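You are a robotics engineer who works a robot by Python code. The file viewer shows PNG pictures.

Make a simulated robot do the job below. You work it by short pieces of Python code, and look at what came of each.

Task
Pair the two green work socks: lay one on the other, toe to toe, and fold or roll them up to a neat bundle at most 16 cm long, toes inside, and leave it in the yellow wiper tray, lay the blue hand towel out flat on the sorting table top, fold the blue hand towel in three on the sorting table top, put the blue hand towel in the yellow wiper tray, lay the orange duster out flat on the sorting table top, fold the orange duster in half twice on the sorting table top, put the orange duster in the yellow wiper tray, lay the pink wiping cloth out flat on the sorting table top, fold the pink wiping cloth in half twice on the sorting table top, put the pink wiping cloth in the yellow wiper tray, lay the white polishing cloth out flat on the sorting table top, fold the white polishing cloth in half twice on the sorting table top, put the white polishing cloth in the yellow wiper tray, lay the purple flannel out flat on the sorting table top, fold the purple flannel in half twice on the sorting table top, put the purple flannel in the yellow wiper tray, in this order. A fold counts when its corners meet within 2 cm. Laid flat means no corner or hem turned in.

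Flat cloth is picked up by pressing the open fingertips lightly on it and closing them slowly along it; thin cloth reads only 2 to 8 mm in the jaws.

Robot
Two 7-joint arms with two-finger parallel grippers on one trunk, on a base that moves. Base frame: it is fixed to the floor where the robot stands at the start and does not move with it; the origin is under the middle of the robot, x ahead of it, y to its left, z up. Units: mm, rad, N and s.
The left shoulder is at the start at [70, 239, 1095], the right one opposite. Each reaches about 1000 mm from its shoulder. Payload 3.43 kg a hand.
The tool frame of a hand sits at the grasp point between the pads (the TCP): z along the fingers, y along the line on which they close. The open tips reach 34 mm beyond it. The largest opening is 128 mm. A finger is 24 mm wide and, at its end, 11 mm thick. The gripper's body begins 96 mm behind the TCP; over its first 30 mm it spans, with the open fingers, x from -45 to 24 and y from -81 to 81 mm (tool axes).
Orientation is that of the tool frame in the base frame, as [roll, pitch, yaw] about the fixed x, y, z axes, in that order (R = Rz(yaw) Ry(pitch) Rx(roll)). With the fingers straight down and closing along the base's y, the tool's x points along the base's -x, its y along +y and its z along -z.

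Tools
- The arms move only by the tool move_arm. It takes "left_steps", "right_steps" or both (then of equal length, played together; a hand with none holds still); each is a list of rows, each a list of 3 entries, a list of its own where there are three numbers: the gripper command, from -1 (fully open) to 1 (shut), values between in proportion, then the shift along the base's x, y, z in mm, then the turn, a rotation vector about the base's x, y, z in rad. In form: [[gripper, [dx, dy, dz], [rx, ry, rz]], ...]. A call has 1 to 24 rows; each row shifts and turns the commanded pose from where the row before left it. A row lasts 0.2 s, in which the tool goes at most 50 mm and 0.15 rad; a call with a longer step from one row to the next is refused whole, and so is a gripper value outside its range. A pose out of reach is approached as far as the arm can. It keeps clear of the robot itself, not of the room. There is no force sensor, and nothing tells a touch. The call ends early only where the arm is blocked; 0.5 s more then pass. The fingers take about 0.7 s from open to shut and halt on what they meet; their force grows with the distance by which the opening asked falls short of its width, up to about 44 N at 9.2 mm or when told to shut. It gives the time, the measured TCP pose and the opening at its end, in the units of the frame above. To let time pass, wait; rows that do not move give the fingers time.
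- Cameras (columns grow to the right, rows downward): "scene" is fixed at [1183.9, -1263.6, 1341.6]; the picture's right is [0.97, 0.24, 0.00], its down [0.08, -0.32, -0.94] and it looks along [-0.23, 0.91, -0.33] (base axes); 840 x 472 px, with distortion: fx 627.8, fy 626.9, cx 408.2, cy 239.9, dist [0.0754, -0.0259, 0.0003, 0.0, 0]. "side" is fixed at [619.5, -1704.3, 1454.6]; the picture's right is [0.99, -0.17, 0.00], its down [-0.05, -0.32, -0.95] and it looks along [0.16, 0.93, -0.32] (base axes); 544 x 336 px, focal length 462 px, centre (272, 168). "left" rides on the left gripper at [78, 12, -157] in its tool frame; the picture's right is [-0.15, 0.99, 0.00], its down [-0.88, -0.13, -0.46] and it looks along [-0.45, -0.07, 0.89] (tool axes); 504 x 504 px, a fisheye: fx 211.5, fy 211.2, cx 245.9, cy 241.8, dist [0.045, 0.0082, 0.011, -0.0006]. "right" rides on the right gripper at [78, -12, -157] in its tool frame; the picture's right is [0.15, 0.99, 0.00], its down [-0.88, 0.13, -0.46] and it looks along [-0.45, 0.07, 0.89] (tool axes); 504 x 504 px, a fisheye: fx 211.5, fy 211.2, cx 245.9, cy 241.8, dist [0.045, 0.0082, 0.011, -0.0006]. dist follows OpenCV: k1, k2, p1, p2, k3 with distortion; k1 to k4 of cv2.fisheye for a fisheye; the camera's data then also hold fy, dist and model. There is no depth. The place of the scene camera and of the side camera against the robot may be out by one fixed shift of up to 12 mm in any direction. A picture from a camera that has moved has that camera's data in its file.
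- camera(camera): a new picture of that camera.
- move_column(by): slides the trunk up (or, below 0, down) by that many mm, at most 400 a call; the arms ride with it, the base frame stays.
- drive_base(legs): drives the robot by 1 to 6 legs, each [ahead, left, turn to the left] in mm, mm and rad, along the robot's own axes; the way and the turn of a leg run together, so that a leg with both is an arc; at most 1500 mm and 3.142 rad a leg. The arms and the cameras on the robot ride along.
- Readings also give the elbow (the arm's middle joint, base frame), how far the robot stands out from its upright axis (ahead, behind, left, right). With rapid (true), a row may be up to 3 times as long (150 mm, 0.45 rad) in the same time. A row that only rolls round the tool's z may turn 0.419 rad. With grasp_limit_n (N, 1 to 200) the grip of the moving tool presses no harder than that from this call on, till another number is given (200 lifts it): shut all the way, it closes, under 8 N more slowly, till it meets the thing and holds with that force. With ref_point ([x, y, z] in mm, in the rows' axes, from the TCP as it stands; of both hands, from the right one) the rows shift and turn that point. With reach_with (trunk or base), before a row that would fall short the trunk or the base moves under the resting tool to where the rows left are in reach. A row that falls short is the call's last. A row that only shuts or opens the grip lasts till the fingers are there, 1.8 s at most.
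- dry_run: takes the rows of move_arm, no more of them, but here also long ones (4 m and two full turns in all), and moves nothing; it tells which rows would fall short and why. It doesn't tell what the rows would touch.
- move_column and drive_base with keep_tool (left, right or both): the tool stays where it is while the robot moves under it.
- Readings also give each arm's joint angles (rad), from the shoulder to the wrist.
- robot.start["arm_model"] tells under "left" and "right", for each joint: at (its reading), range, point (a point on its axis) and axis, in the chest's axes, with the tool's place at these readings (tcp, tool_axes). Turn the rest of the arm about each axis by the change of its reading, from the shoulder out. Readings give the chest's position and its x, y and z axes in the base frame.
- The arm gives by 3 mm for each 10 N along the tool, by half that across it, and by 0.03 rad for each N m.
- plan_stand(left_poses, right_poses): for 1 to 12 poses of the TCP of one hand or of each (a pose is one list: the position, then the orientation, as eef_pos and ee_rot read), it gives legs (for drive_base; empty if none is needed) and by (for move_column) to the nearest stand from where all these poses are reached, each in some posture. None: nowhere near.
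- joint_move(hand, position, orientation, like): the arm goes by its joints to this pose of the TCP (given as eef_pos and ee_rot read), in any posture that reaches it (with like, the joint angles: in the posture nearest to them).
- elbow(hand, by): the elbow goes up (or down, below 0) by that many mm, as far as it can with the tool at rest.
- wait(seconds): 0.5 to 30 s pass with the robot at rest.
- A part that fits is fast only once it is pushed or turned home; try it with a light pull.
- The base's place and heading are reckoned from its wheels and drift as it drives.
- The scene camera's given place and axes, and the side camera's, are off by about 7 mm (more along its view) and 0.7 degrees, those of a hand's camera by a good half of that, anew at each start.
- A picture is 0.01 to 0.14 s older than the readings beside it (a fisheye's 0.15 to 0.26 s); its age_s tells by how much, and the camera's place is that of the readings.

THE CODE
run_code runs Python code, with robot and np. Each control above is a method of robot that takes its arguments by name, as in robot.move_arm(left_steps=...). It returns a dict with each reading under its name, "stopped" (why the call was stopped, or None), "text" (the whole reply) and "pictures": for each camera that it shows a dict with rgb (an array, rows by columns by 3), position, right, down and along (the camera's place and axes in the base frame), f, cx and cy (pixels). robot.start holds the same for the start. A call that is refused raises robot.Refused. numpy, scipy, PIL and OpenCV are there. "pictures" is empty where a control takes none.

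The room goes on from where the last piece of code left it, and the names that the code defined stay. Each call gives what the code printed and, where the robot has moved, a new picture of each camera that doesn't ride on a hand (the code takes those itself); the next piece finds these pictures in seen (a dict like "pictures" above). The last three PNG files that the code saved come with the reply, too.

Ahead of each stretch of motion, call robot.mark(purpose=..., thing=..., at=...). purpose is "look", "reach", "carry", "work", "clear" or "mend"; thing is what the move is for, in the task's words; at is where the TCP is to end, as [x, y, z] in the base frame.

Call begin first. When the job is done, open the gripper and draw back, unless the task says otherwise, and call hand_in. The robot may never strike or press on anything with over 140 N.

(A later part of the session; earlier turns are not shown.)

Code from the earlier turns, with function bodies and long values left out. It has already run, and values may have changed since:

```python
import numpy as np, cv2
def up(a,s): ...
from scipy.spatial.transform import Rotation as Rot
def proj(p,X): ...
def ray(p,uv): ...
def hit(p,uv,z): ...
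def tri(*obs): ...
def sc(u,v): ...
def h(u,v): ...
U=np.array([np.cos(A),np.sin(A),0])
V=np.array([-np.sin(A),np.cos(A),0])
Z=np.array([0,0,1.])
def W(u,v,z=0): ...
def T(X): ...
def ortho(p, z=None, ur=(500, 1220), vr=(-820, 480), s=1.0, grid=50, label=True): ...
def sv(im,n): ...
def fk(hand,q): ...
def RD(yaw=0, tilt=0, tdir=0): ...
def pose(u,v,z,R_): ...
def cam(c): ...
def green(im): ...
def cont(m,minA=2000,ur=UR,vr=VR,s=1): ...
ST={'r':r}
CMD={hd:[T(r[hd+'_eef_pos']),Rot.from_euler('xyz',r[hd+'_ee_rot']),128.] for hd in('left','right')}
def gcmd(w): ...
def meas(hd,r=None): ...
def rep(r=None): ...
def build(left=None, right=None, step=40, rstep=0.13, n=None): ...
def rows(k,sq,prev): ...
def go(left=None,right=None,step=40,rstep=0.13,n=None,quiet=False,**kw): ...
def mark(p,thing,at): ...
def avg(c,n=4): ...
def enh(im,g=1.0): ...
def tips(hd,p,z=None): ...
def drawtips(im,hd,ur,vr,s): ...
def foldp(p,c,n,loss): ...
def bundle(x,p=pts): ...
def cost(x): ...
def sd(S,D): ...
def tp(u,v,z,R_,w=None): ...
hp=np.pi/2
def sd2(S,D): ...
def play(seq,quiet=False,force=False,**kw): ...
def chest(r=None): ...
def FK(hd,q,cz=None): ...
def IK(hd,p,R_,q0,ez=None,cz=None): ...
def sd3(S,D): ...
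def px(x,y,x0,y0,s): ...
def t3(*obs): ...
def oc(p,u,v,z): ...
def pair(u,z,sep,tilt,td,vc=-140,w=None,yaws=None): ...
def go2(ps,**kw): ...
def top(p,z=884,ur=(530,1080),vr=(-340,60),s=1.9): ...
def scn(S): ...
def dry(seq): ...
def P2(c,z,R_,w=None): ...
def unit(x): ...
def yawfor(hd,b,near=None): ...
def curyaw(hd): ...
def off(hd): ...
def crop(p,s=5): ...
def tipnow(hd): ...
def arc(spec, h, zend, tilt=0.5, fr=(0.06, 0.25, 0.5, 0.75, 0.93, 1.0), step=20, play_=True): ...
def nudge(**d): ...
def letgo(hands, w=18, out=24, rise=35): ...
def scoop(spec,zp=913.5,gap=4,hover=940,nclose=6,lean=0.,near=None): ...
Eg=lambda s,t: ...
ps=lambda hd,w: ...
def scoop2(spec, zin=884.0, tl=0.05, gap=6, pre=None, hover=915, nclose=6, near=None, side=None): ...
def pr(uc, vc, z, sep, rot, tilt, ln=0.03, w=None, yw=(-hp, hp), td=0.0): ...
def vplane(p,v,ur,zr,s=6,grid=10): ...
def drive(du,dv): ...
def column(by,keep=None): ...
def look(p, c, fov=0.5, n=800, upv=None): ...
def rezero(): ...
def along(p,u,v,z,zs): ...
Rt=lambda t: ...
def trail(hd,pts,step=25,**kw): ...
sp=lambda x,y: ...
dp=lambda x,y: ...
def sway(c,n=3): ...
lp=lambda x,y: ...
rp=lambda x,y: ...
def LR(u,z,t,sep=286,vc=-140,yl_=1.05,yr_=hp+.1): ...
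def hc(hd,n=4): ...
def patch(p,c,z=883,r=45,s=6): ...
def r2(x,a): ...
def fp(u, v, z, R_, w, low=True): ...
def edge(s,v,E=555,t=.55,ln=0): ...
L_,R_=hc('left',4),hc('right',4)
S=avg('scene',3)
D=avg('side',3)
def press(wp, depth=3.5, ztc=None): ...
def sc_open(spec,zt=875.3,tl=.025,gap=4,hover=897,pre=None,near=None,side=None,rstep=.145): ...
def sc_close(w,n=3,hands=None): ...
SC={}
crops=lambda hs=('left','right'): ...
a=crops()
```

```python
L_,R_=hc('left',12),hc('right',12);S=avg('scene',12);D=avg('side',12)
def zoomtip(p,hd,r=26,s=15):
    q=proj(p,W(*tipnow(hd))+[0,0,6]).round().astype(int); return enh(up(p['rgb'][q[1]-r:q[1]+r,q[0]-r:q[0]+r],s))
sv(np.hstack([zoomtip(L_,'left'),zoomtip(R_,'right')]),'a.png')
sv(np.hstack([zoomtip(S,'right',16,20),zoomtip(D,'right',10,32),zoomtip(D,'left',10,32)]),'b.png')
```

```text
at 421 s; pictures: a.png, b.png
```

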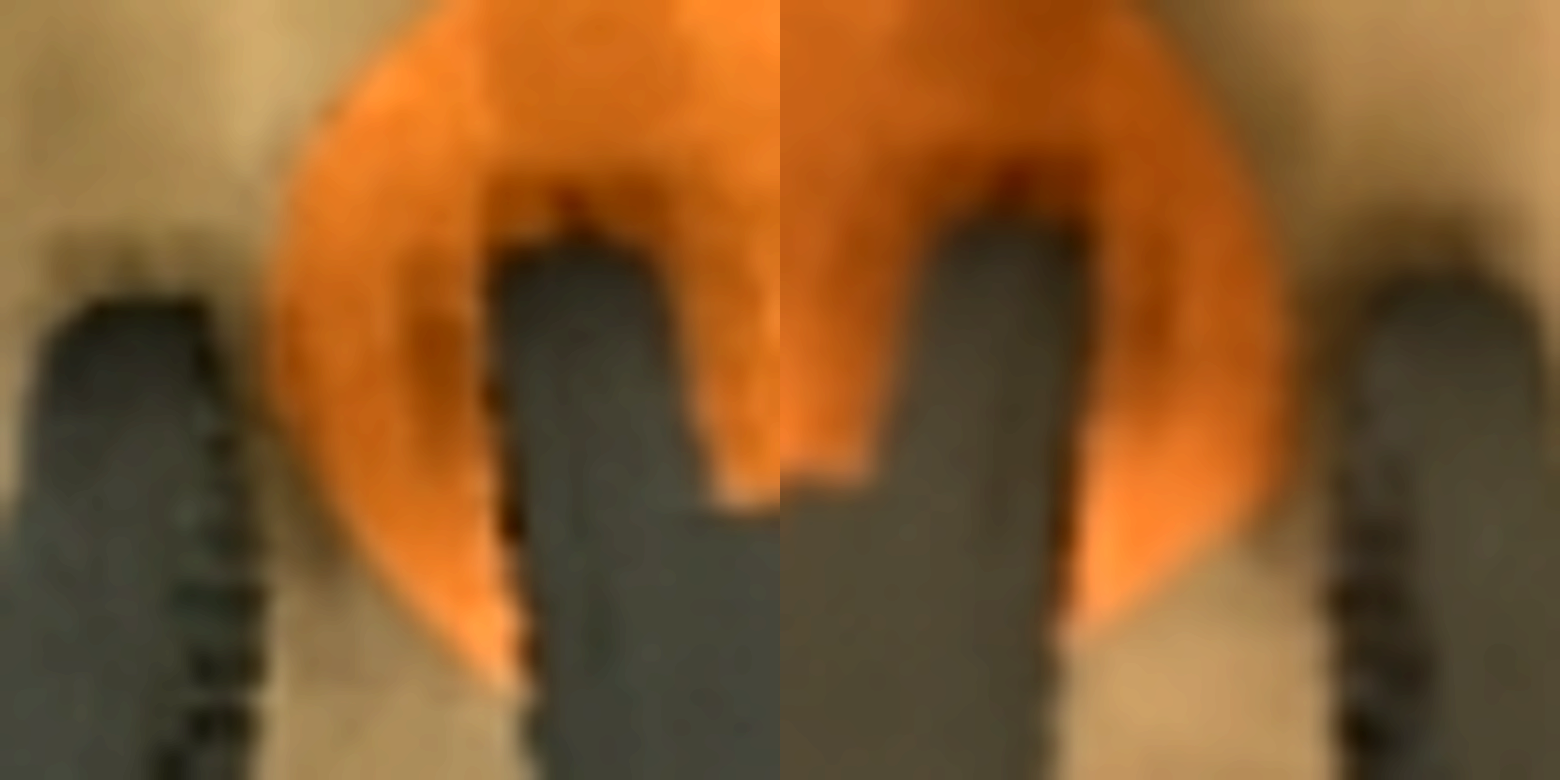

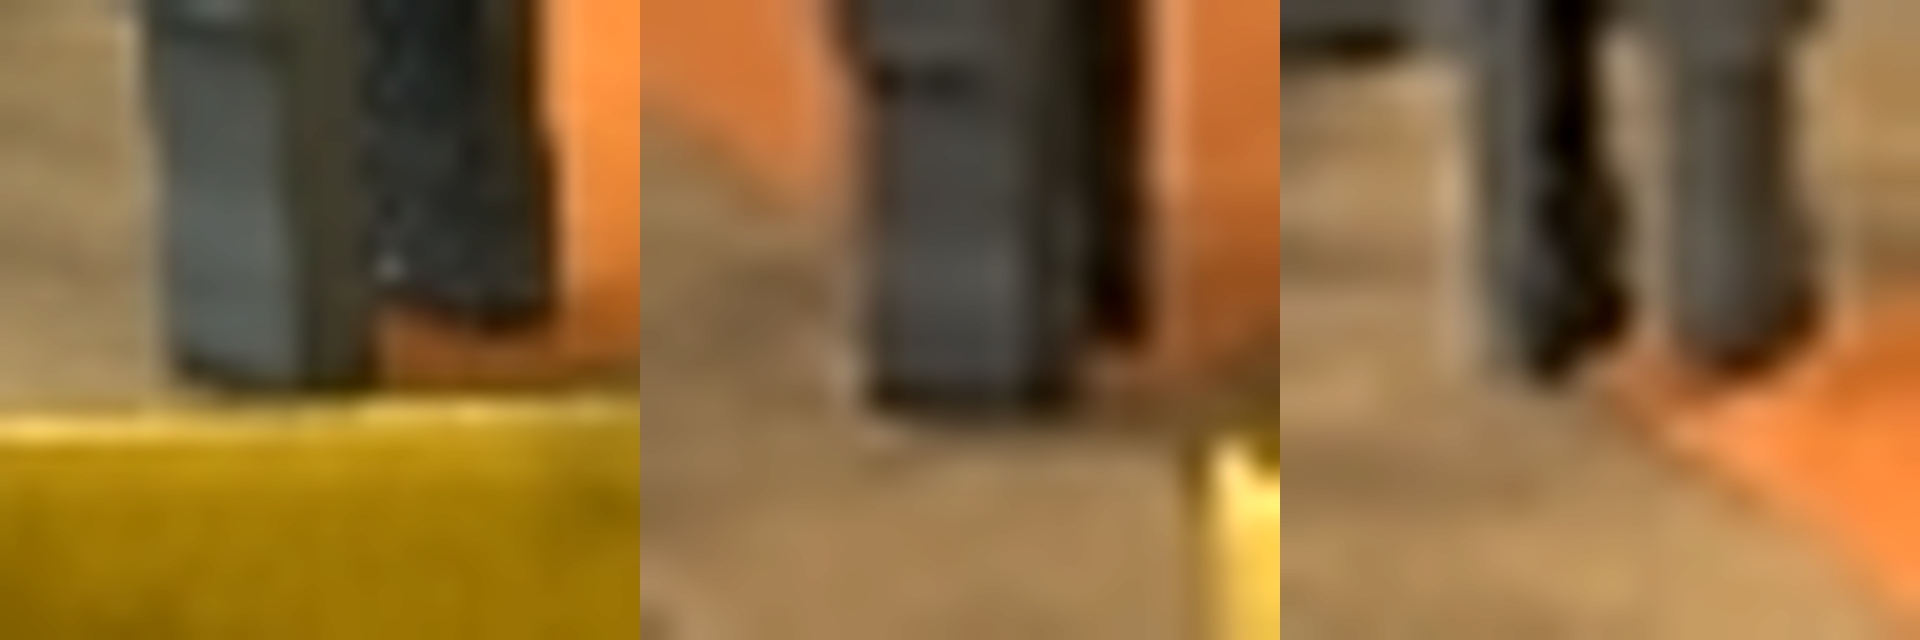

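```python
mark('mend','orange duster',(575,-140,915))
go(**{hd:[P2(i-b*16,z+3,R_,32),P2(i-b*12,898,R_,28)] for hd,(i,b,z,R_,w0) in SC.items()},n=[2,0],step=12,quiet=True); a=crops()
go([tp(668,-12,895,RD(-hp),0),tp(668,-12,876.3,RD(-hp))],[tp(649,-274,895,RD(hp),0),tp(649,-274,876.3,RD(hp))],step=[30,8],rstep=.145)
go([tp(574,-16,876.3,RD(-hp))],[tp(574,-279,876.3,RD(hp))],step=14)
L_,R_=hc('left',4),hc('right',4);S=avg('scene',3);D=avg('side',3)
sv(np.hstack([top(L_,882,(500,900),(-120,60),2.2),top(R_,882,(500,900),(-360,-180),2.2)]),'a.png'); sv(sd2(S,D),'b.png'); sv(a,'c.png')
```

```text
left [666.1 -12.2 914.1] err [-1.9 -0.2  3.8] rot 0.010 w 0.3 q [1.25, 0.54, -1.98, 1.97, 1.04, -1.18, 0.02]
right [ 647.7 -274.3  915.1] err [-1.3 -0.3  4.8] rot 0.007 w 0.0 q [1.05, 0.61, -1.74, 2.02, 0.97, -1.36, -0.06]
t 425.2 stopped None chest z 1428.4
left [574.1 -16.2 915.5] err [ 0.1 -0.2  5.2] rot 0.012 w 0.3 q [1.17, 0.55, -2.02, 2.2, 0.87, -1.29, 0.26]
right [ 574.  -277.9  915.1] err [-0.   1.1  4.8] rot 0.006 w 0.0 q [0.98, 0.64, -1.78, 2.2, 0.84, -1.43, 0.09]
t 427.0 stopped None chest z 1427.1
at 427 s; pictures: scene, side, a.png, b.png, c.png
```

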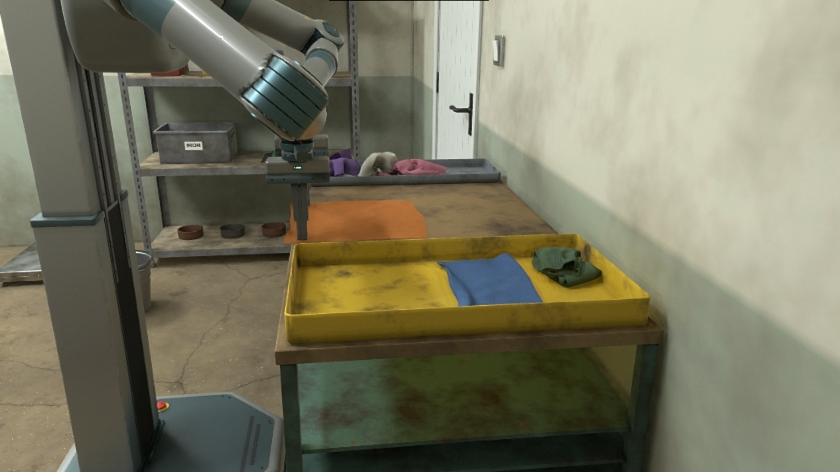

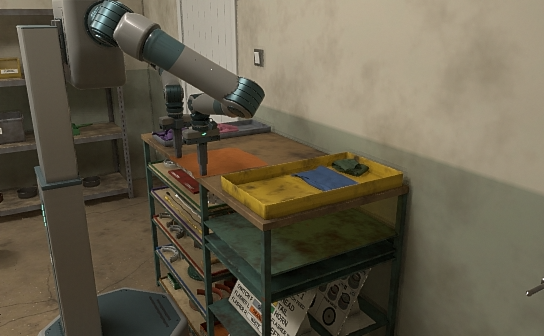

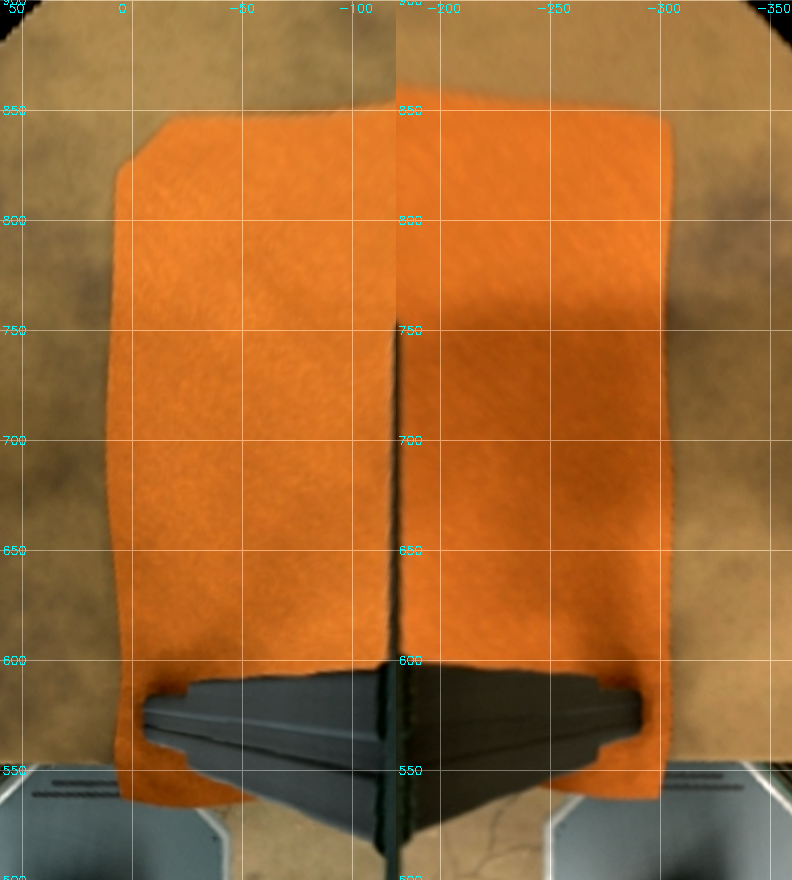

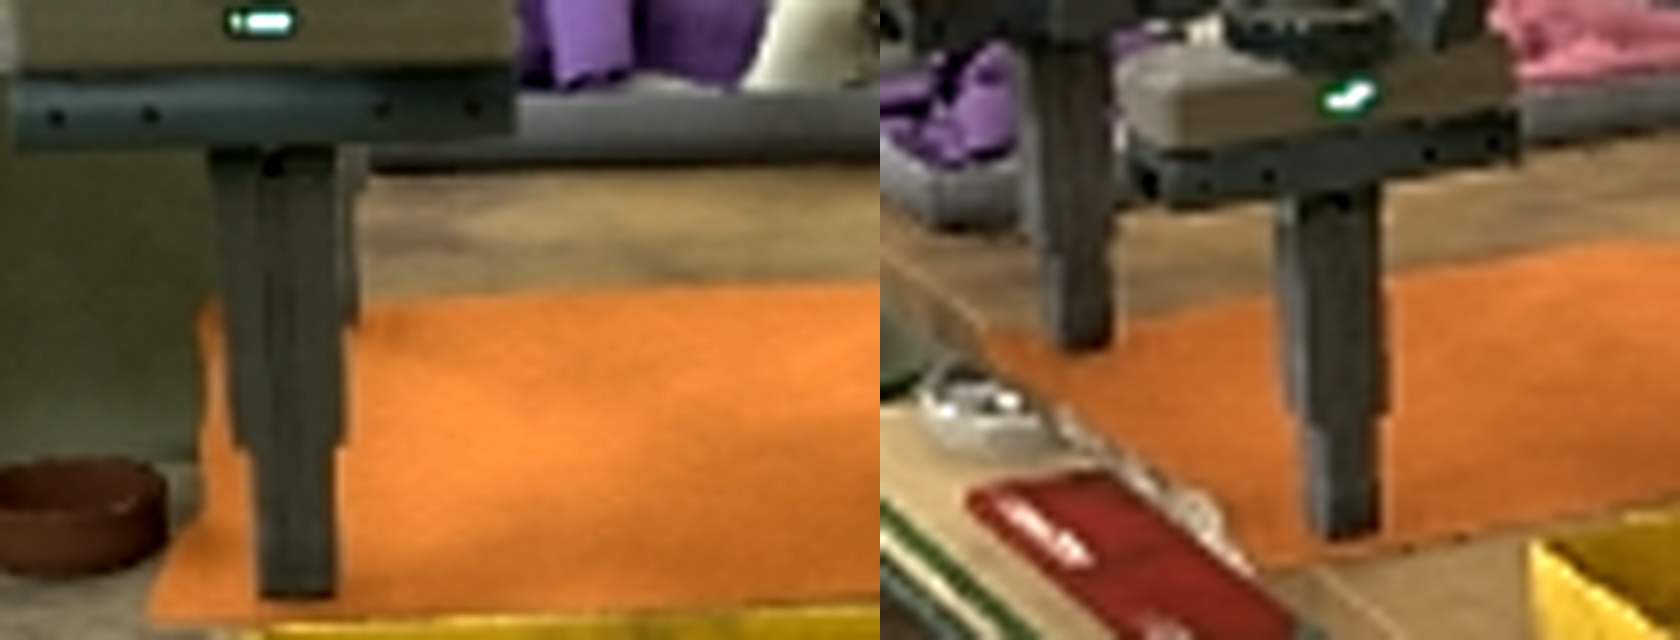

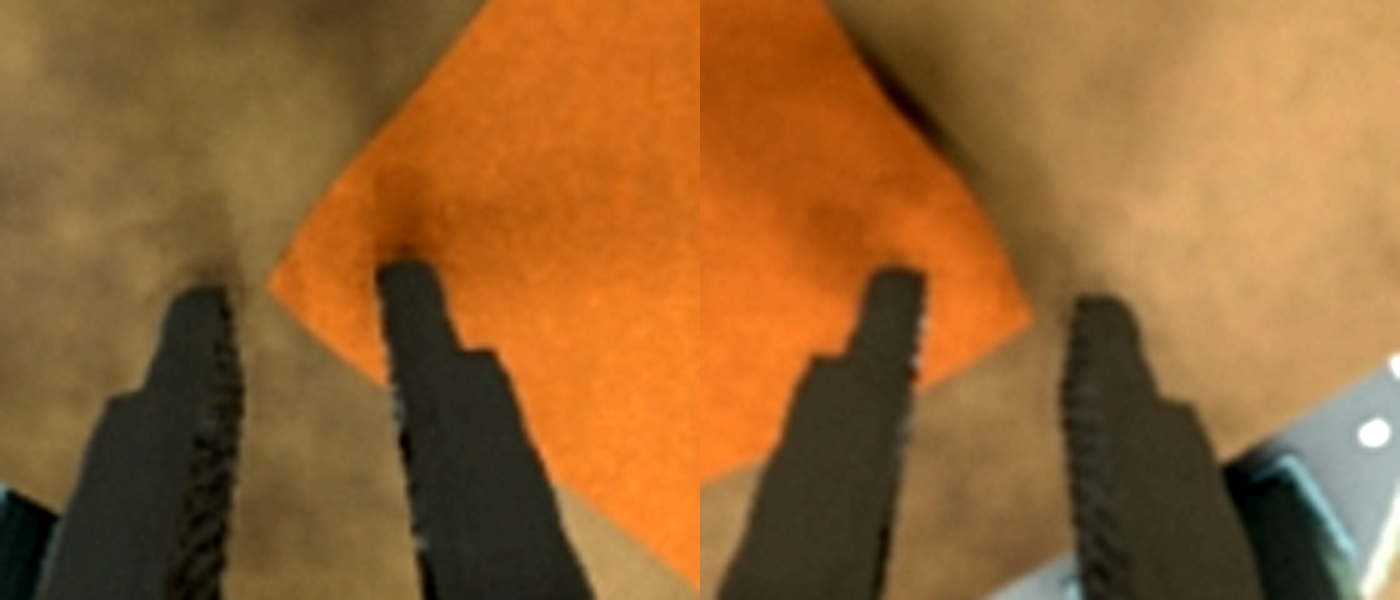

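```python
go([tp(568,-16,876.3,RD(-hp))],[tp(568,-279,876.3,RD(hp))],step=6,quiet=True)
mark('reach','orange duster',(530,-148,912))
el,er=edge(1,-9,553),edge(-1,-287,553)
go([tp(566,-14,900,RD(-hp,.1),10)]+el[:3],[tp(566,-281,900,RD(hp,.1),10)]+er[:3],step=[15,25,17,13],rstep=.145)
a=crops(); S=avg('scene',3);D=avg('side',3); b=sd2(S,D)
sv(a,'a.png'); sv(b,'b.png')
```

```text
left [542.7  -9.6 907.7] err [-1.9 -0.6  3.3] rot 0.006 w 54.9 q [0.88, 0.52, -2.14, 2.35, 0.02, -1.75, 0.49]
right [ 543.5 -287.9  906.3] err [-1.2 -0.9  1.9] rot 0.008 w 55.0 q [0.79, 0.62, -2.04, 2.37, -0.04, -1.7, 0.37]
t 430.5 stopped None chest z 1428.0
at 431 s; pictures: scene, side, a.png, b.png
```

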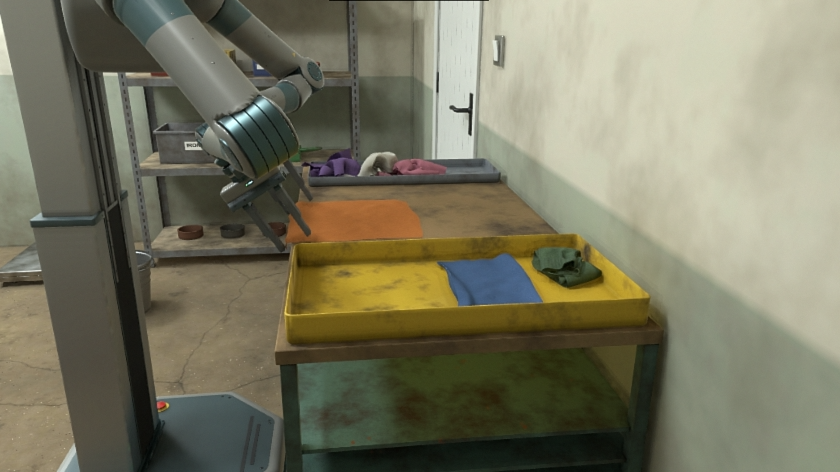

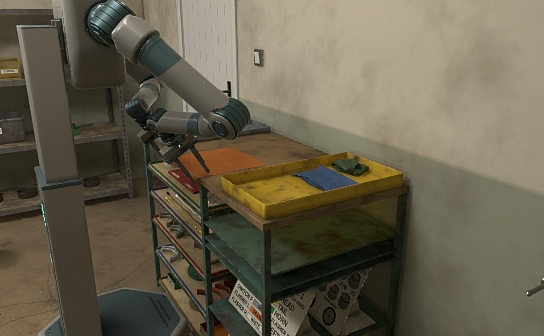

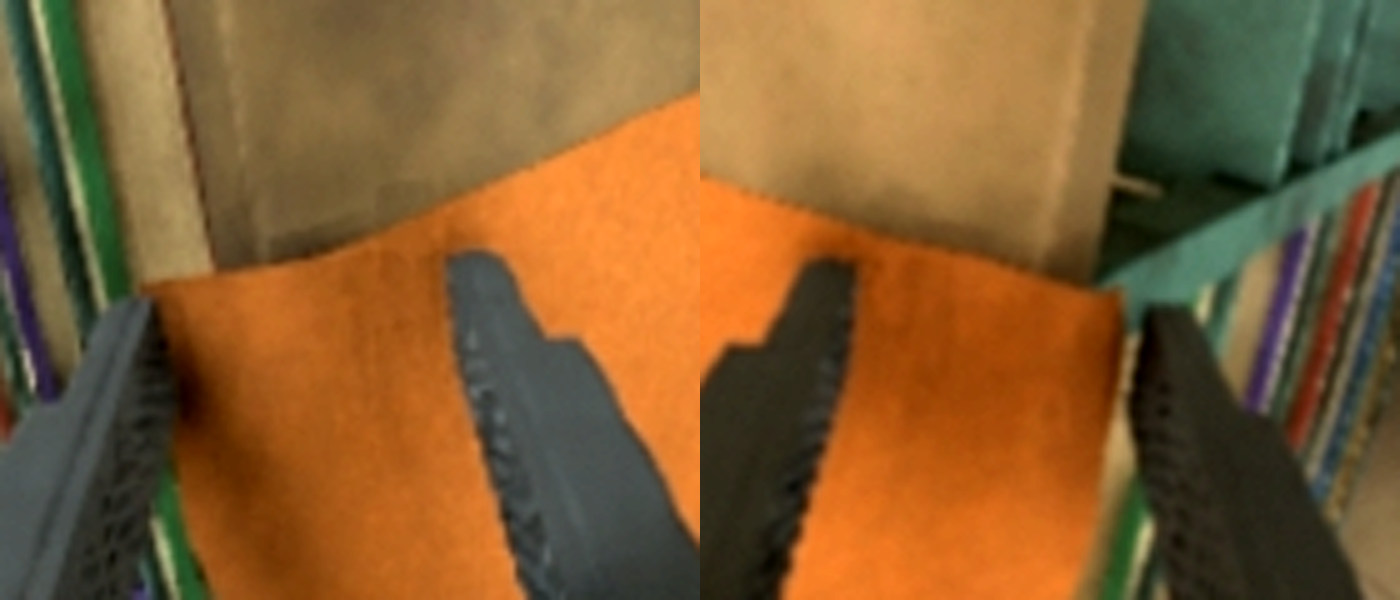

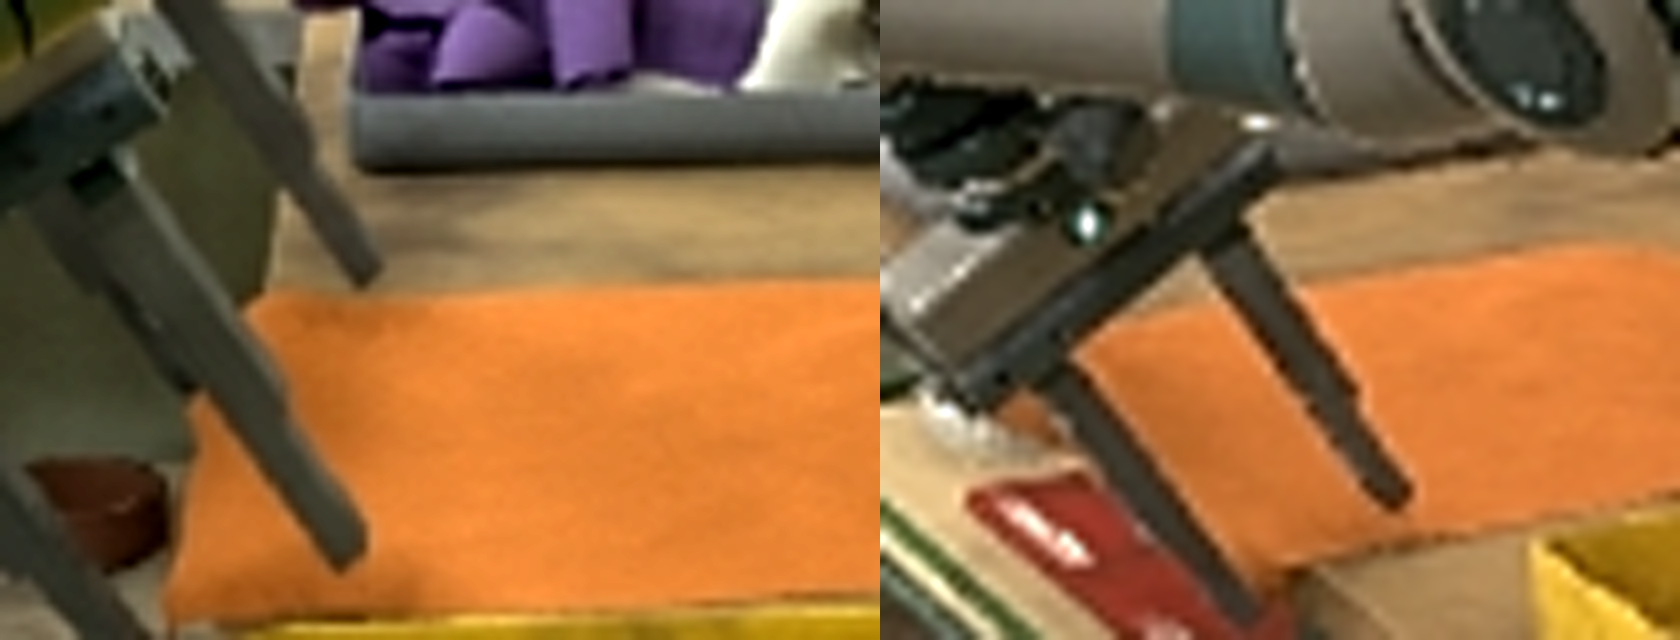

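```python
Rl,Rr=CMD['left'][1],CMD['right'][1]
go([fp(548,-9,880,Rl,48),fp(550,-9,883,Rl,0)],[fp(549,-287,881,Rr,48),fp(550,-287,884,Rr,0)],n=[2,5])
L_,R_=hc('left',4),hc('right',4);S=avg('scene',3);D=avg('side',3)
sv(np.hstack([crop(L_),crop(R_)]),'a.png'); sv(sd2(S,D),'b.png')
sv(np.hstack([top(L_,882,(520,900),(-120,60),2.2),top(R_,882,(520,900),(-360,-180),2.2)]),'c.png')
```

```text
left [530.4  -7.9 914.1] err [-1.8  1.1  2.1] rot 0.004 w 0.1 q [0.87, 0.51, -2.16, 2.39, 0.0, -1.8, 0.5]
right [ 530.6 -287.5  915.1] err [-1.7 -0.5  2.1] rot 0.009 w 2.3 q [0.78, 0.61, -2.05, 2.41, -0.06, -1.75, 0.38]
t 432.5 stopped None chest z 1428.4
at 433 s; pictures: scene, side, a.png, b.png, c.png
```

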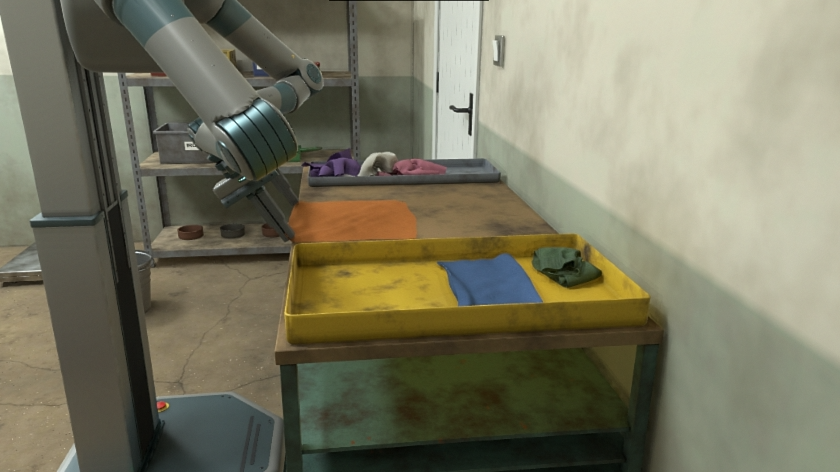

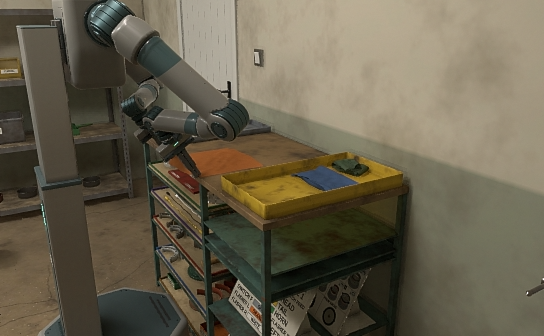

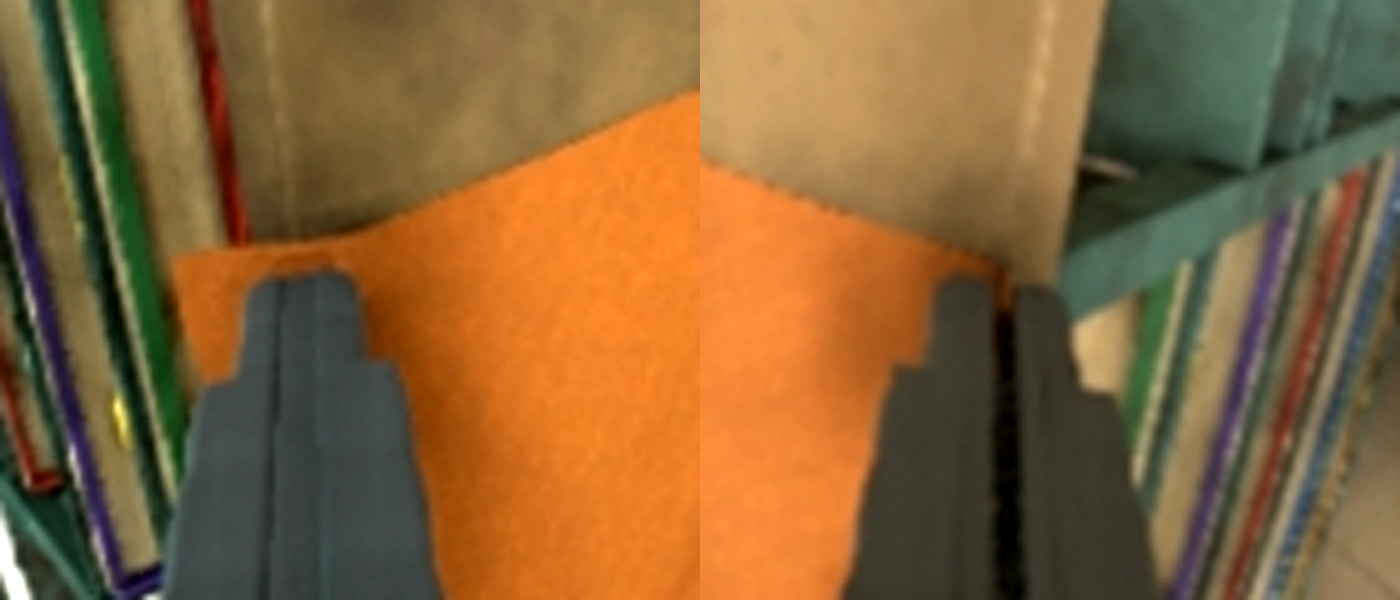

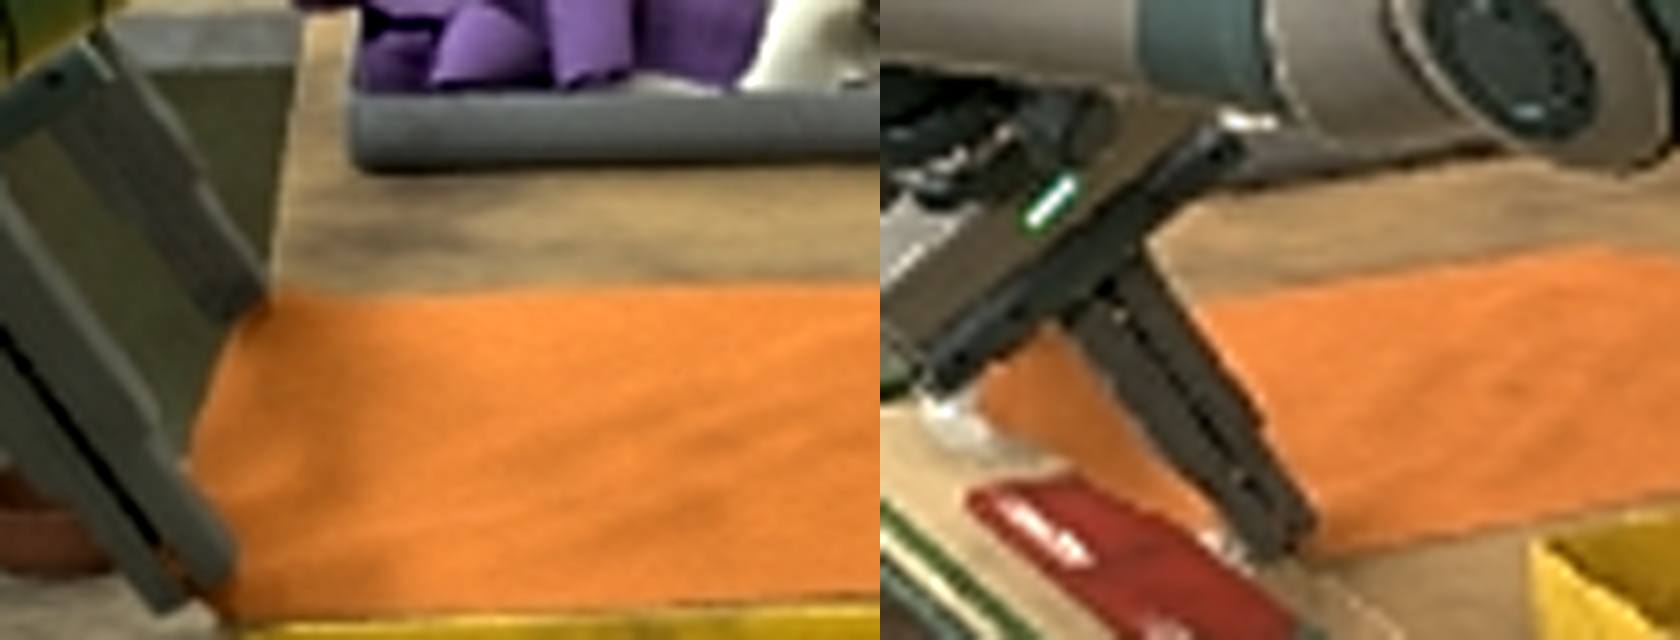

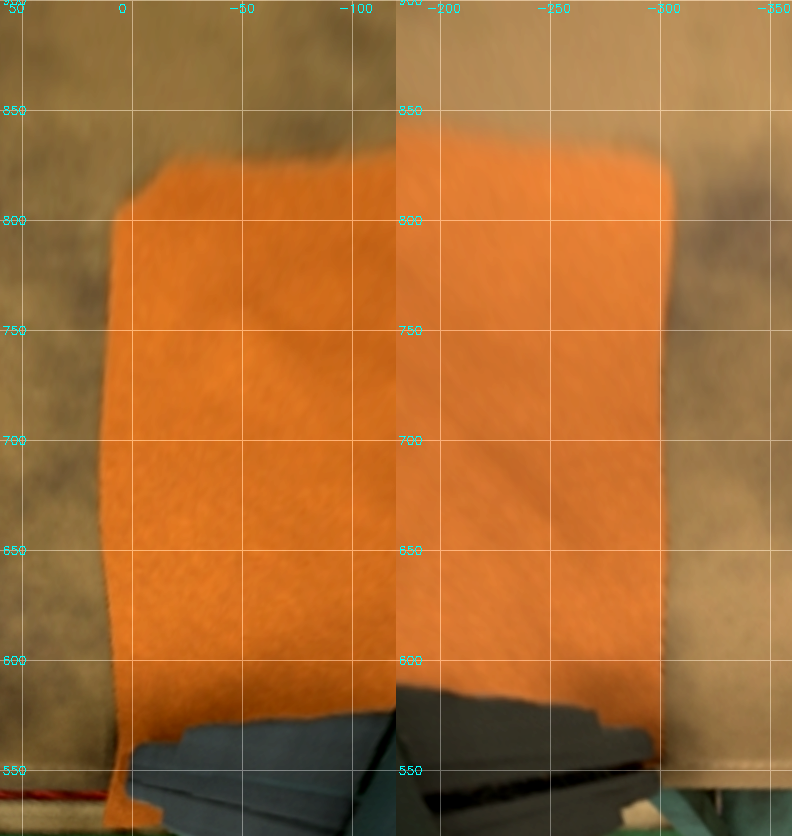

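```python
mark('mend','orange duster',(530,-5,915))
Rl=RD(-hp,.5,0)
go([fp(520,-5,886,Rl,50),fp(503,-4,872,Rl,74),fp(503,-4,850,Rl,74),fp(530,-4,850,Rl,74)],step=[20,20,12,14])
a=crop(cam('left'))
go([fp(546,-4,878,Rl,56)],n=[3],quiet=True); b=crop(cam('left'))
sv(np.hstack([a,b]),'a.png')
```

```text
left [544.   -4.7 900.9] err [-2.1 -0.7  3.3] rot 0.007 w 74.0 q [0.9, 0.54, -2.14, 2.34, 0.07, -1.69, 0.49]
right [ 530.5 -287.6  915.1] err [-1.7 -0.6  2.1] rot 0.009 w 2.5 q [0.78, 0.61, -2.05, 2.41, -0.06, -1.75, 0.38]
t 434.3 stopped None chest z 1428.6
at 435 s; pictures: scene, side, a.png
```

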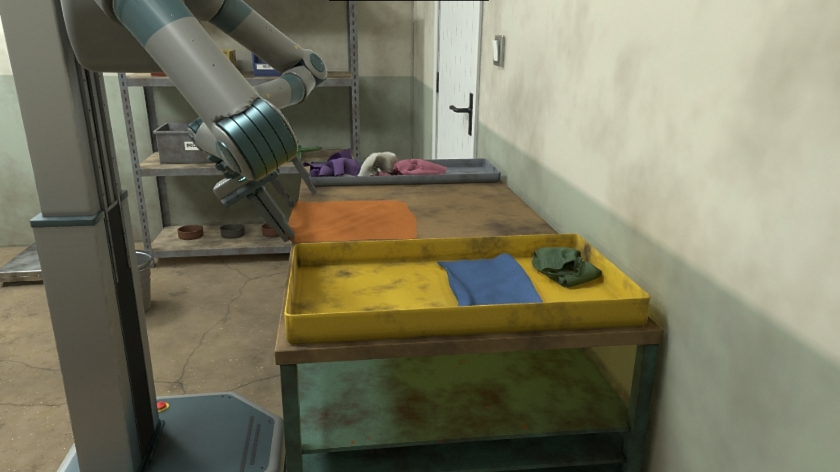

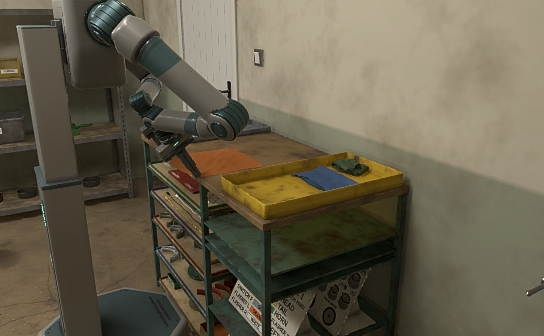

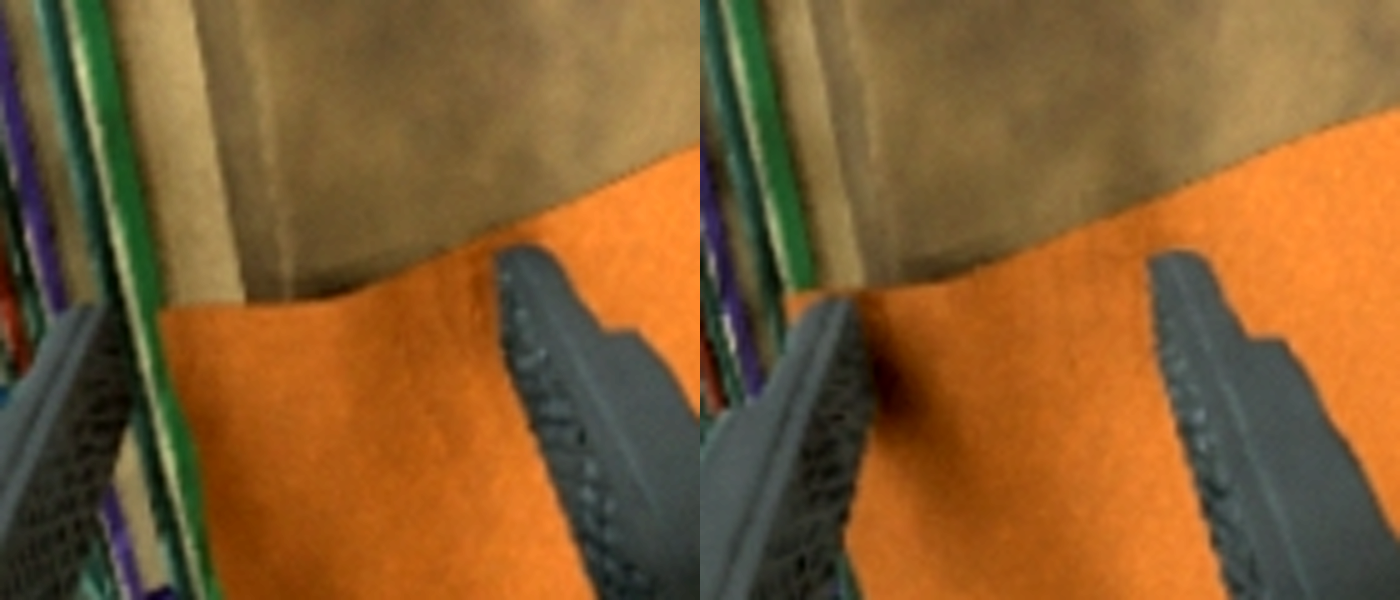

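```python
go([tp(574,-6,895,Rl,10),tp(574,-6,882,Rl,0),tp(587,-6,882,Rl),tp(580,-6,900,Rl,20),fp(508,-4,885,Rl,60),fp(512,-4,856,Rl,62)],step=[15,7,7,15,25,15])
L_=hc('left',6);S=avg('scene',8);D=avg('side',8)
sv(np.hstack([crop(L_),cv2.resize(patch(L_,(550,0)),(600,600))]),'a.png')
sv(np.hstack([enh(up(S['rgb'][185:245,270:330],12)),cv2.resize(enh(D['rgb'][135:175,160:205]),(810,720),interpolation=cv2.INTER_CUBIC)]),'b.png'); print(T(L_['position']))
```

```text
left [520.3  -3.4 902.4] err [-2.6  0.6  1.7] rot 0.007 w 62.3 q [0.86, 0.53, -2.15, 2.38, 0.02, -1.75, 0.5]
right [ 530.3 -287.7  914.7] err [-2.  -0.7  1.7] rot 0.009 w 2.3 q [0.78, 0.61, -2.05, 2.41, -0.06, -1.75, 0.38]
t 438.2 stopped None chest z 1428.4
[ 455.36551234   75.6920758  1045.298     ]
at 438 s; pictures: scene, side, a.png, b.png
```

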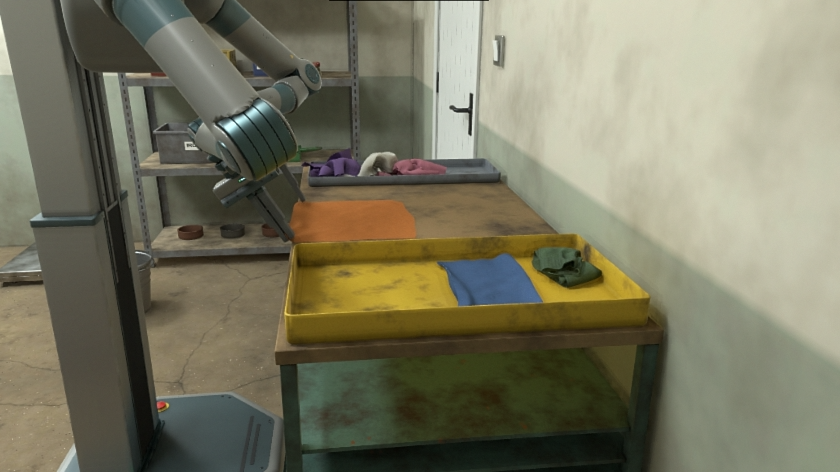

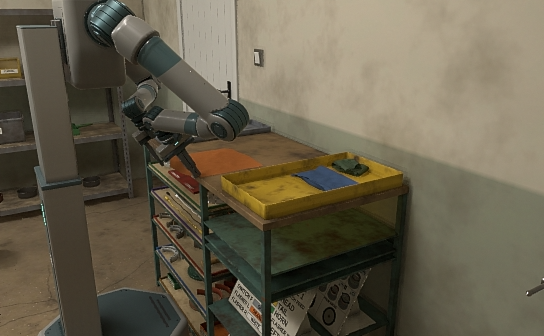

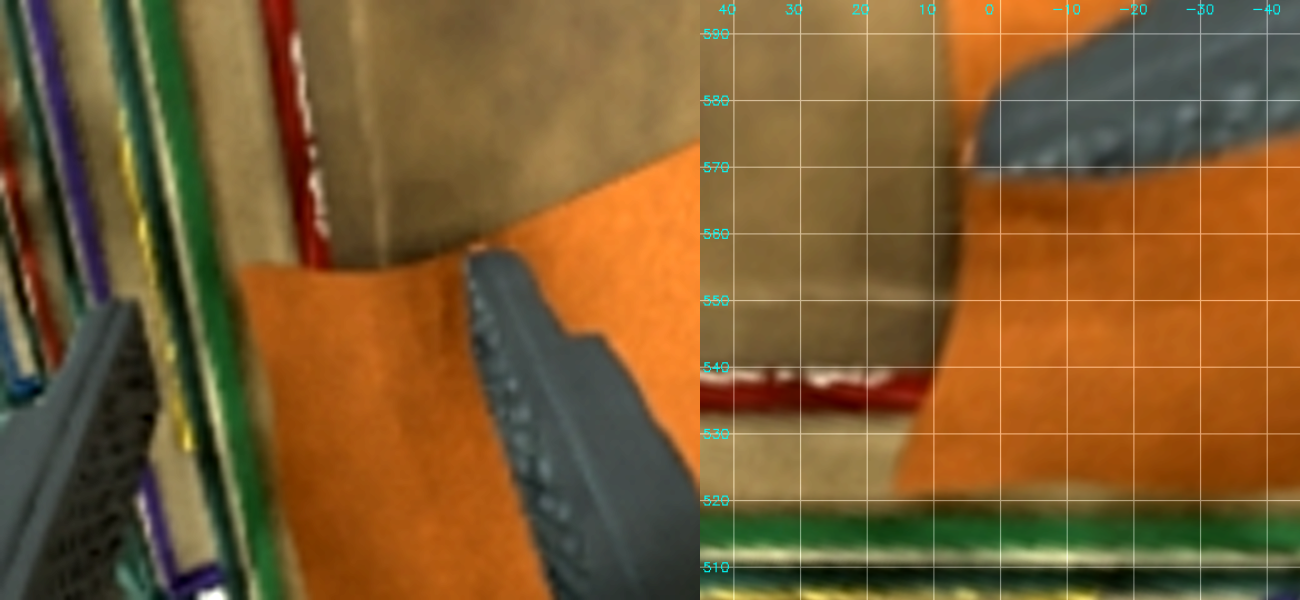

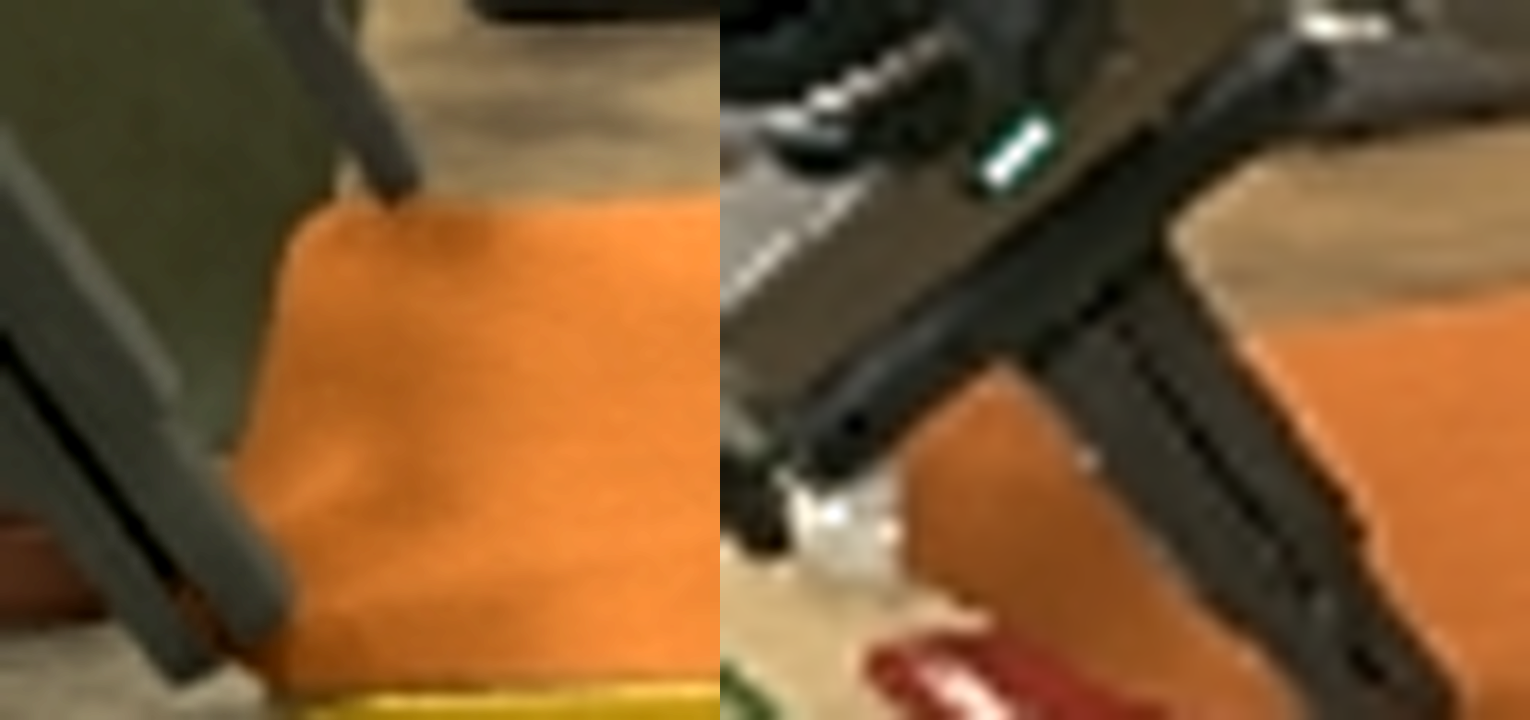

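```python
Rv=RD(-hp)
go([fp(512,-4,890,Rl,55),tp(620,-10,912,RD(-hp,.25),10),tp(765,-15,898,Rv,0),tp(765,-15,876.3,Rv)],step=[20,35,40,8],quiet=True)
go([tp(792,-15,876.3,Rv)],[(CMD['right'][0]+[20,0,6],)],step=9)
L_=hc('left',4);S=avg('scene',4);D=avg('side',4)
sv(np.hstack([enh(up(S['rgb'][185:245,270:330],12)),cv2.resize(enh(D['rgb'][135:175,160:205]),(810,720),interpolation=cv2.INTER_CUBIC)]),'b.png')
sv(top(L_,882,(500,900),(-120,60),2.2),'a.png'); print(T(L_['position']))
```

```text
left [791.1 -16.1 915.7] err [-0.9 -1.1  5.4] rot 0.004 w 0.0 q [1.23, 0.47, -1.82, 1.58, 1.23, -1.19, -0.35]
right [ 551.3 -289.6  921.6] err [-0.9 -2.6  2.6] rot 0.009 w 2.3 q [0.82, 0.63, -2.02, 2.4, -0.01, -1.72, 0.36]
t 442.1 stopped None chest z 1428.1
[ 802.90558659   62.17130738 1073.201     ]
at 442 s; pictures: scene, side, b.png, a.png
```

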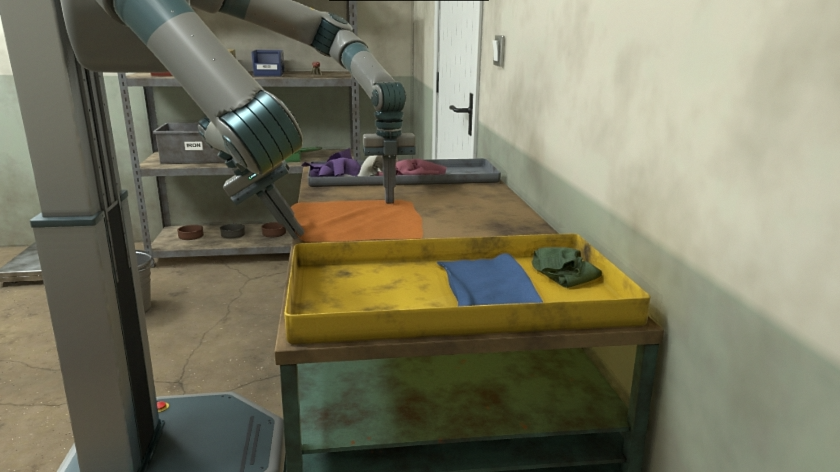

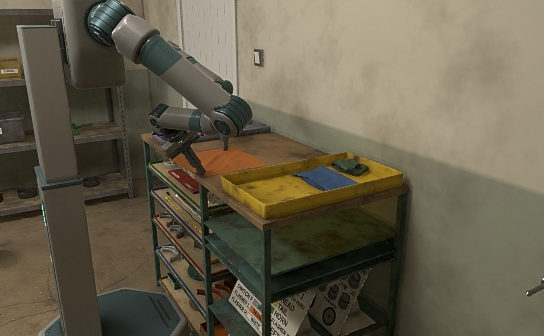

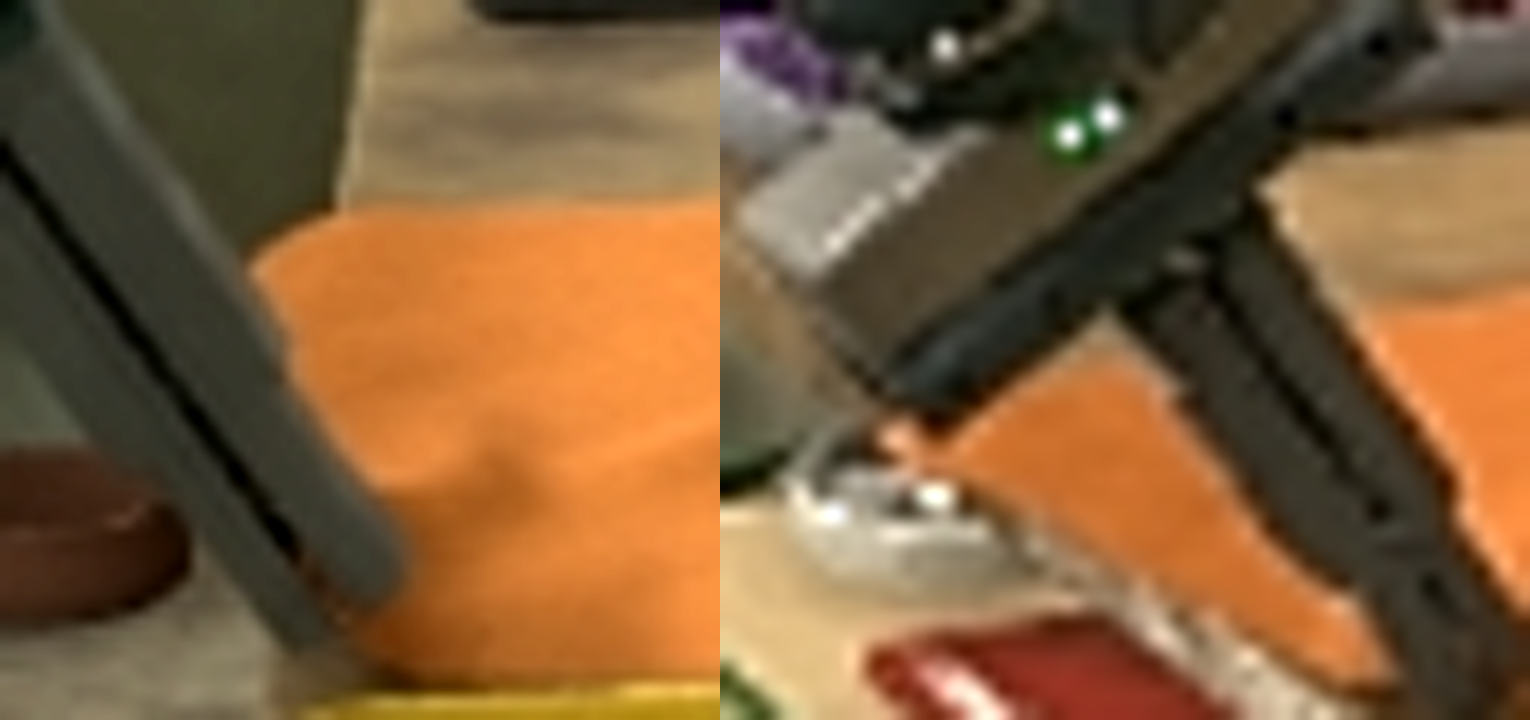

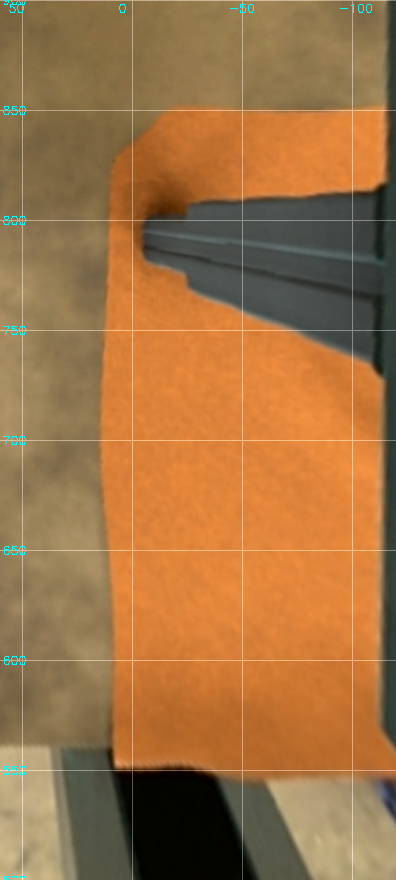

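```python
mark('reach','orange duster',(532,-5,915))
go([tp(796,-15,876.3,Rv),tp(790,-15,905,Rv),tp(640,-8,915,RD(-hp,.25),40),fp(514,-5,885,Rl,70),fp(514,-5,852,Rl,70),fp(547,-5,851,Rl,70)],step=[6,15,40,35,17,14])
a=crop(cam('left'))
go([fp(549,-5,879,Rl,60)],n=[3],quiet=True); b=crop(cam('left'))
sv(np.hstack([a,b]),'a.png')
```

```text
left [561.3  -4.4 899.1] err [-0.1  0.6  1.5] rot 0.004 w 69.8 q [0.93, 0.54, -2.13, 2.32, 0.11, -1.65, 0.49]
right [ 551.2 -289.2  921.6] err [-1.  -2.2  2.6] rot 0.009 w 2.3 q [0.82, 0.63, -2.02, 2.4, -0.01, -1.72, 0.36]
t 445.5 stopped None chest z 1426.9
at 447 s; pictures: scene, side, a.png
```

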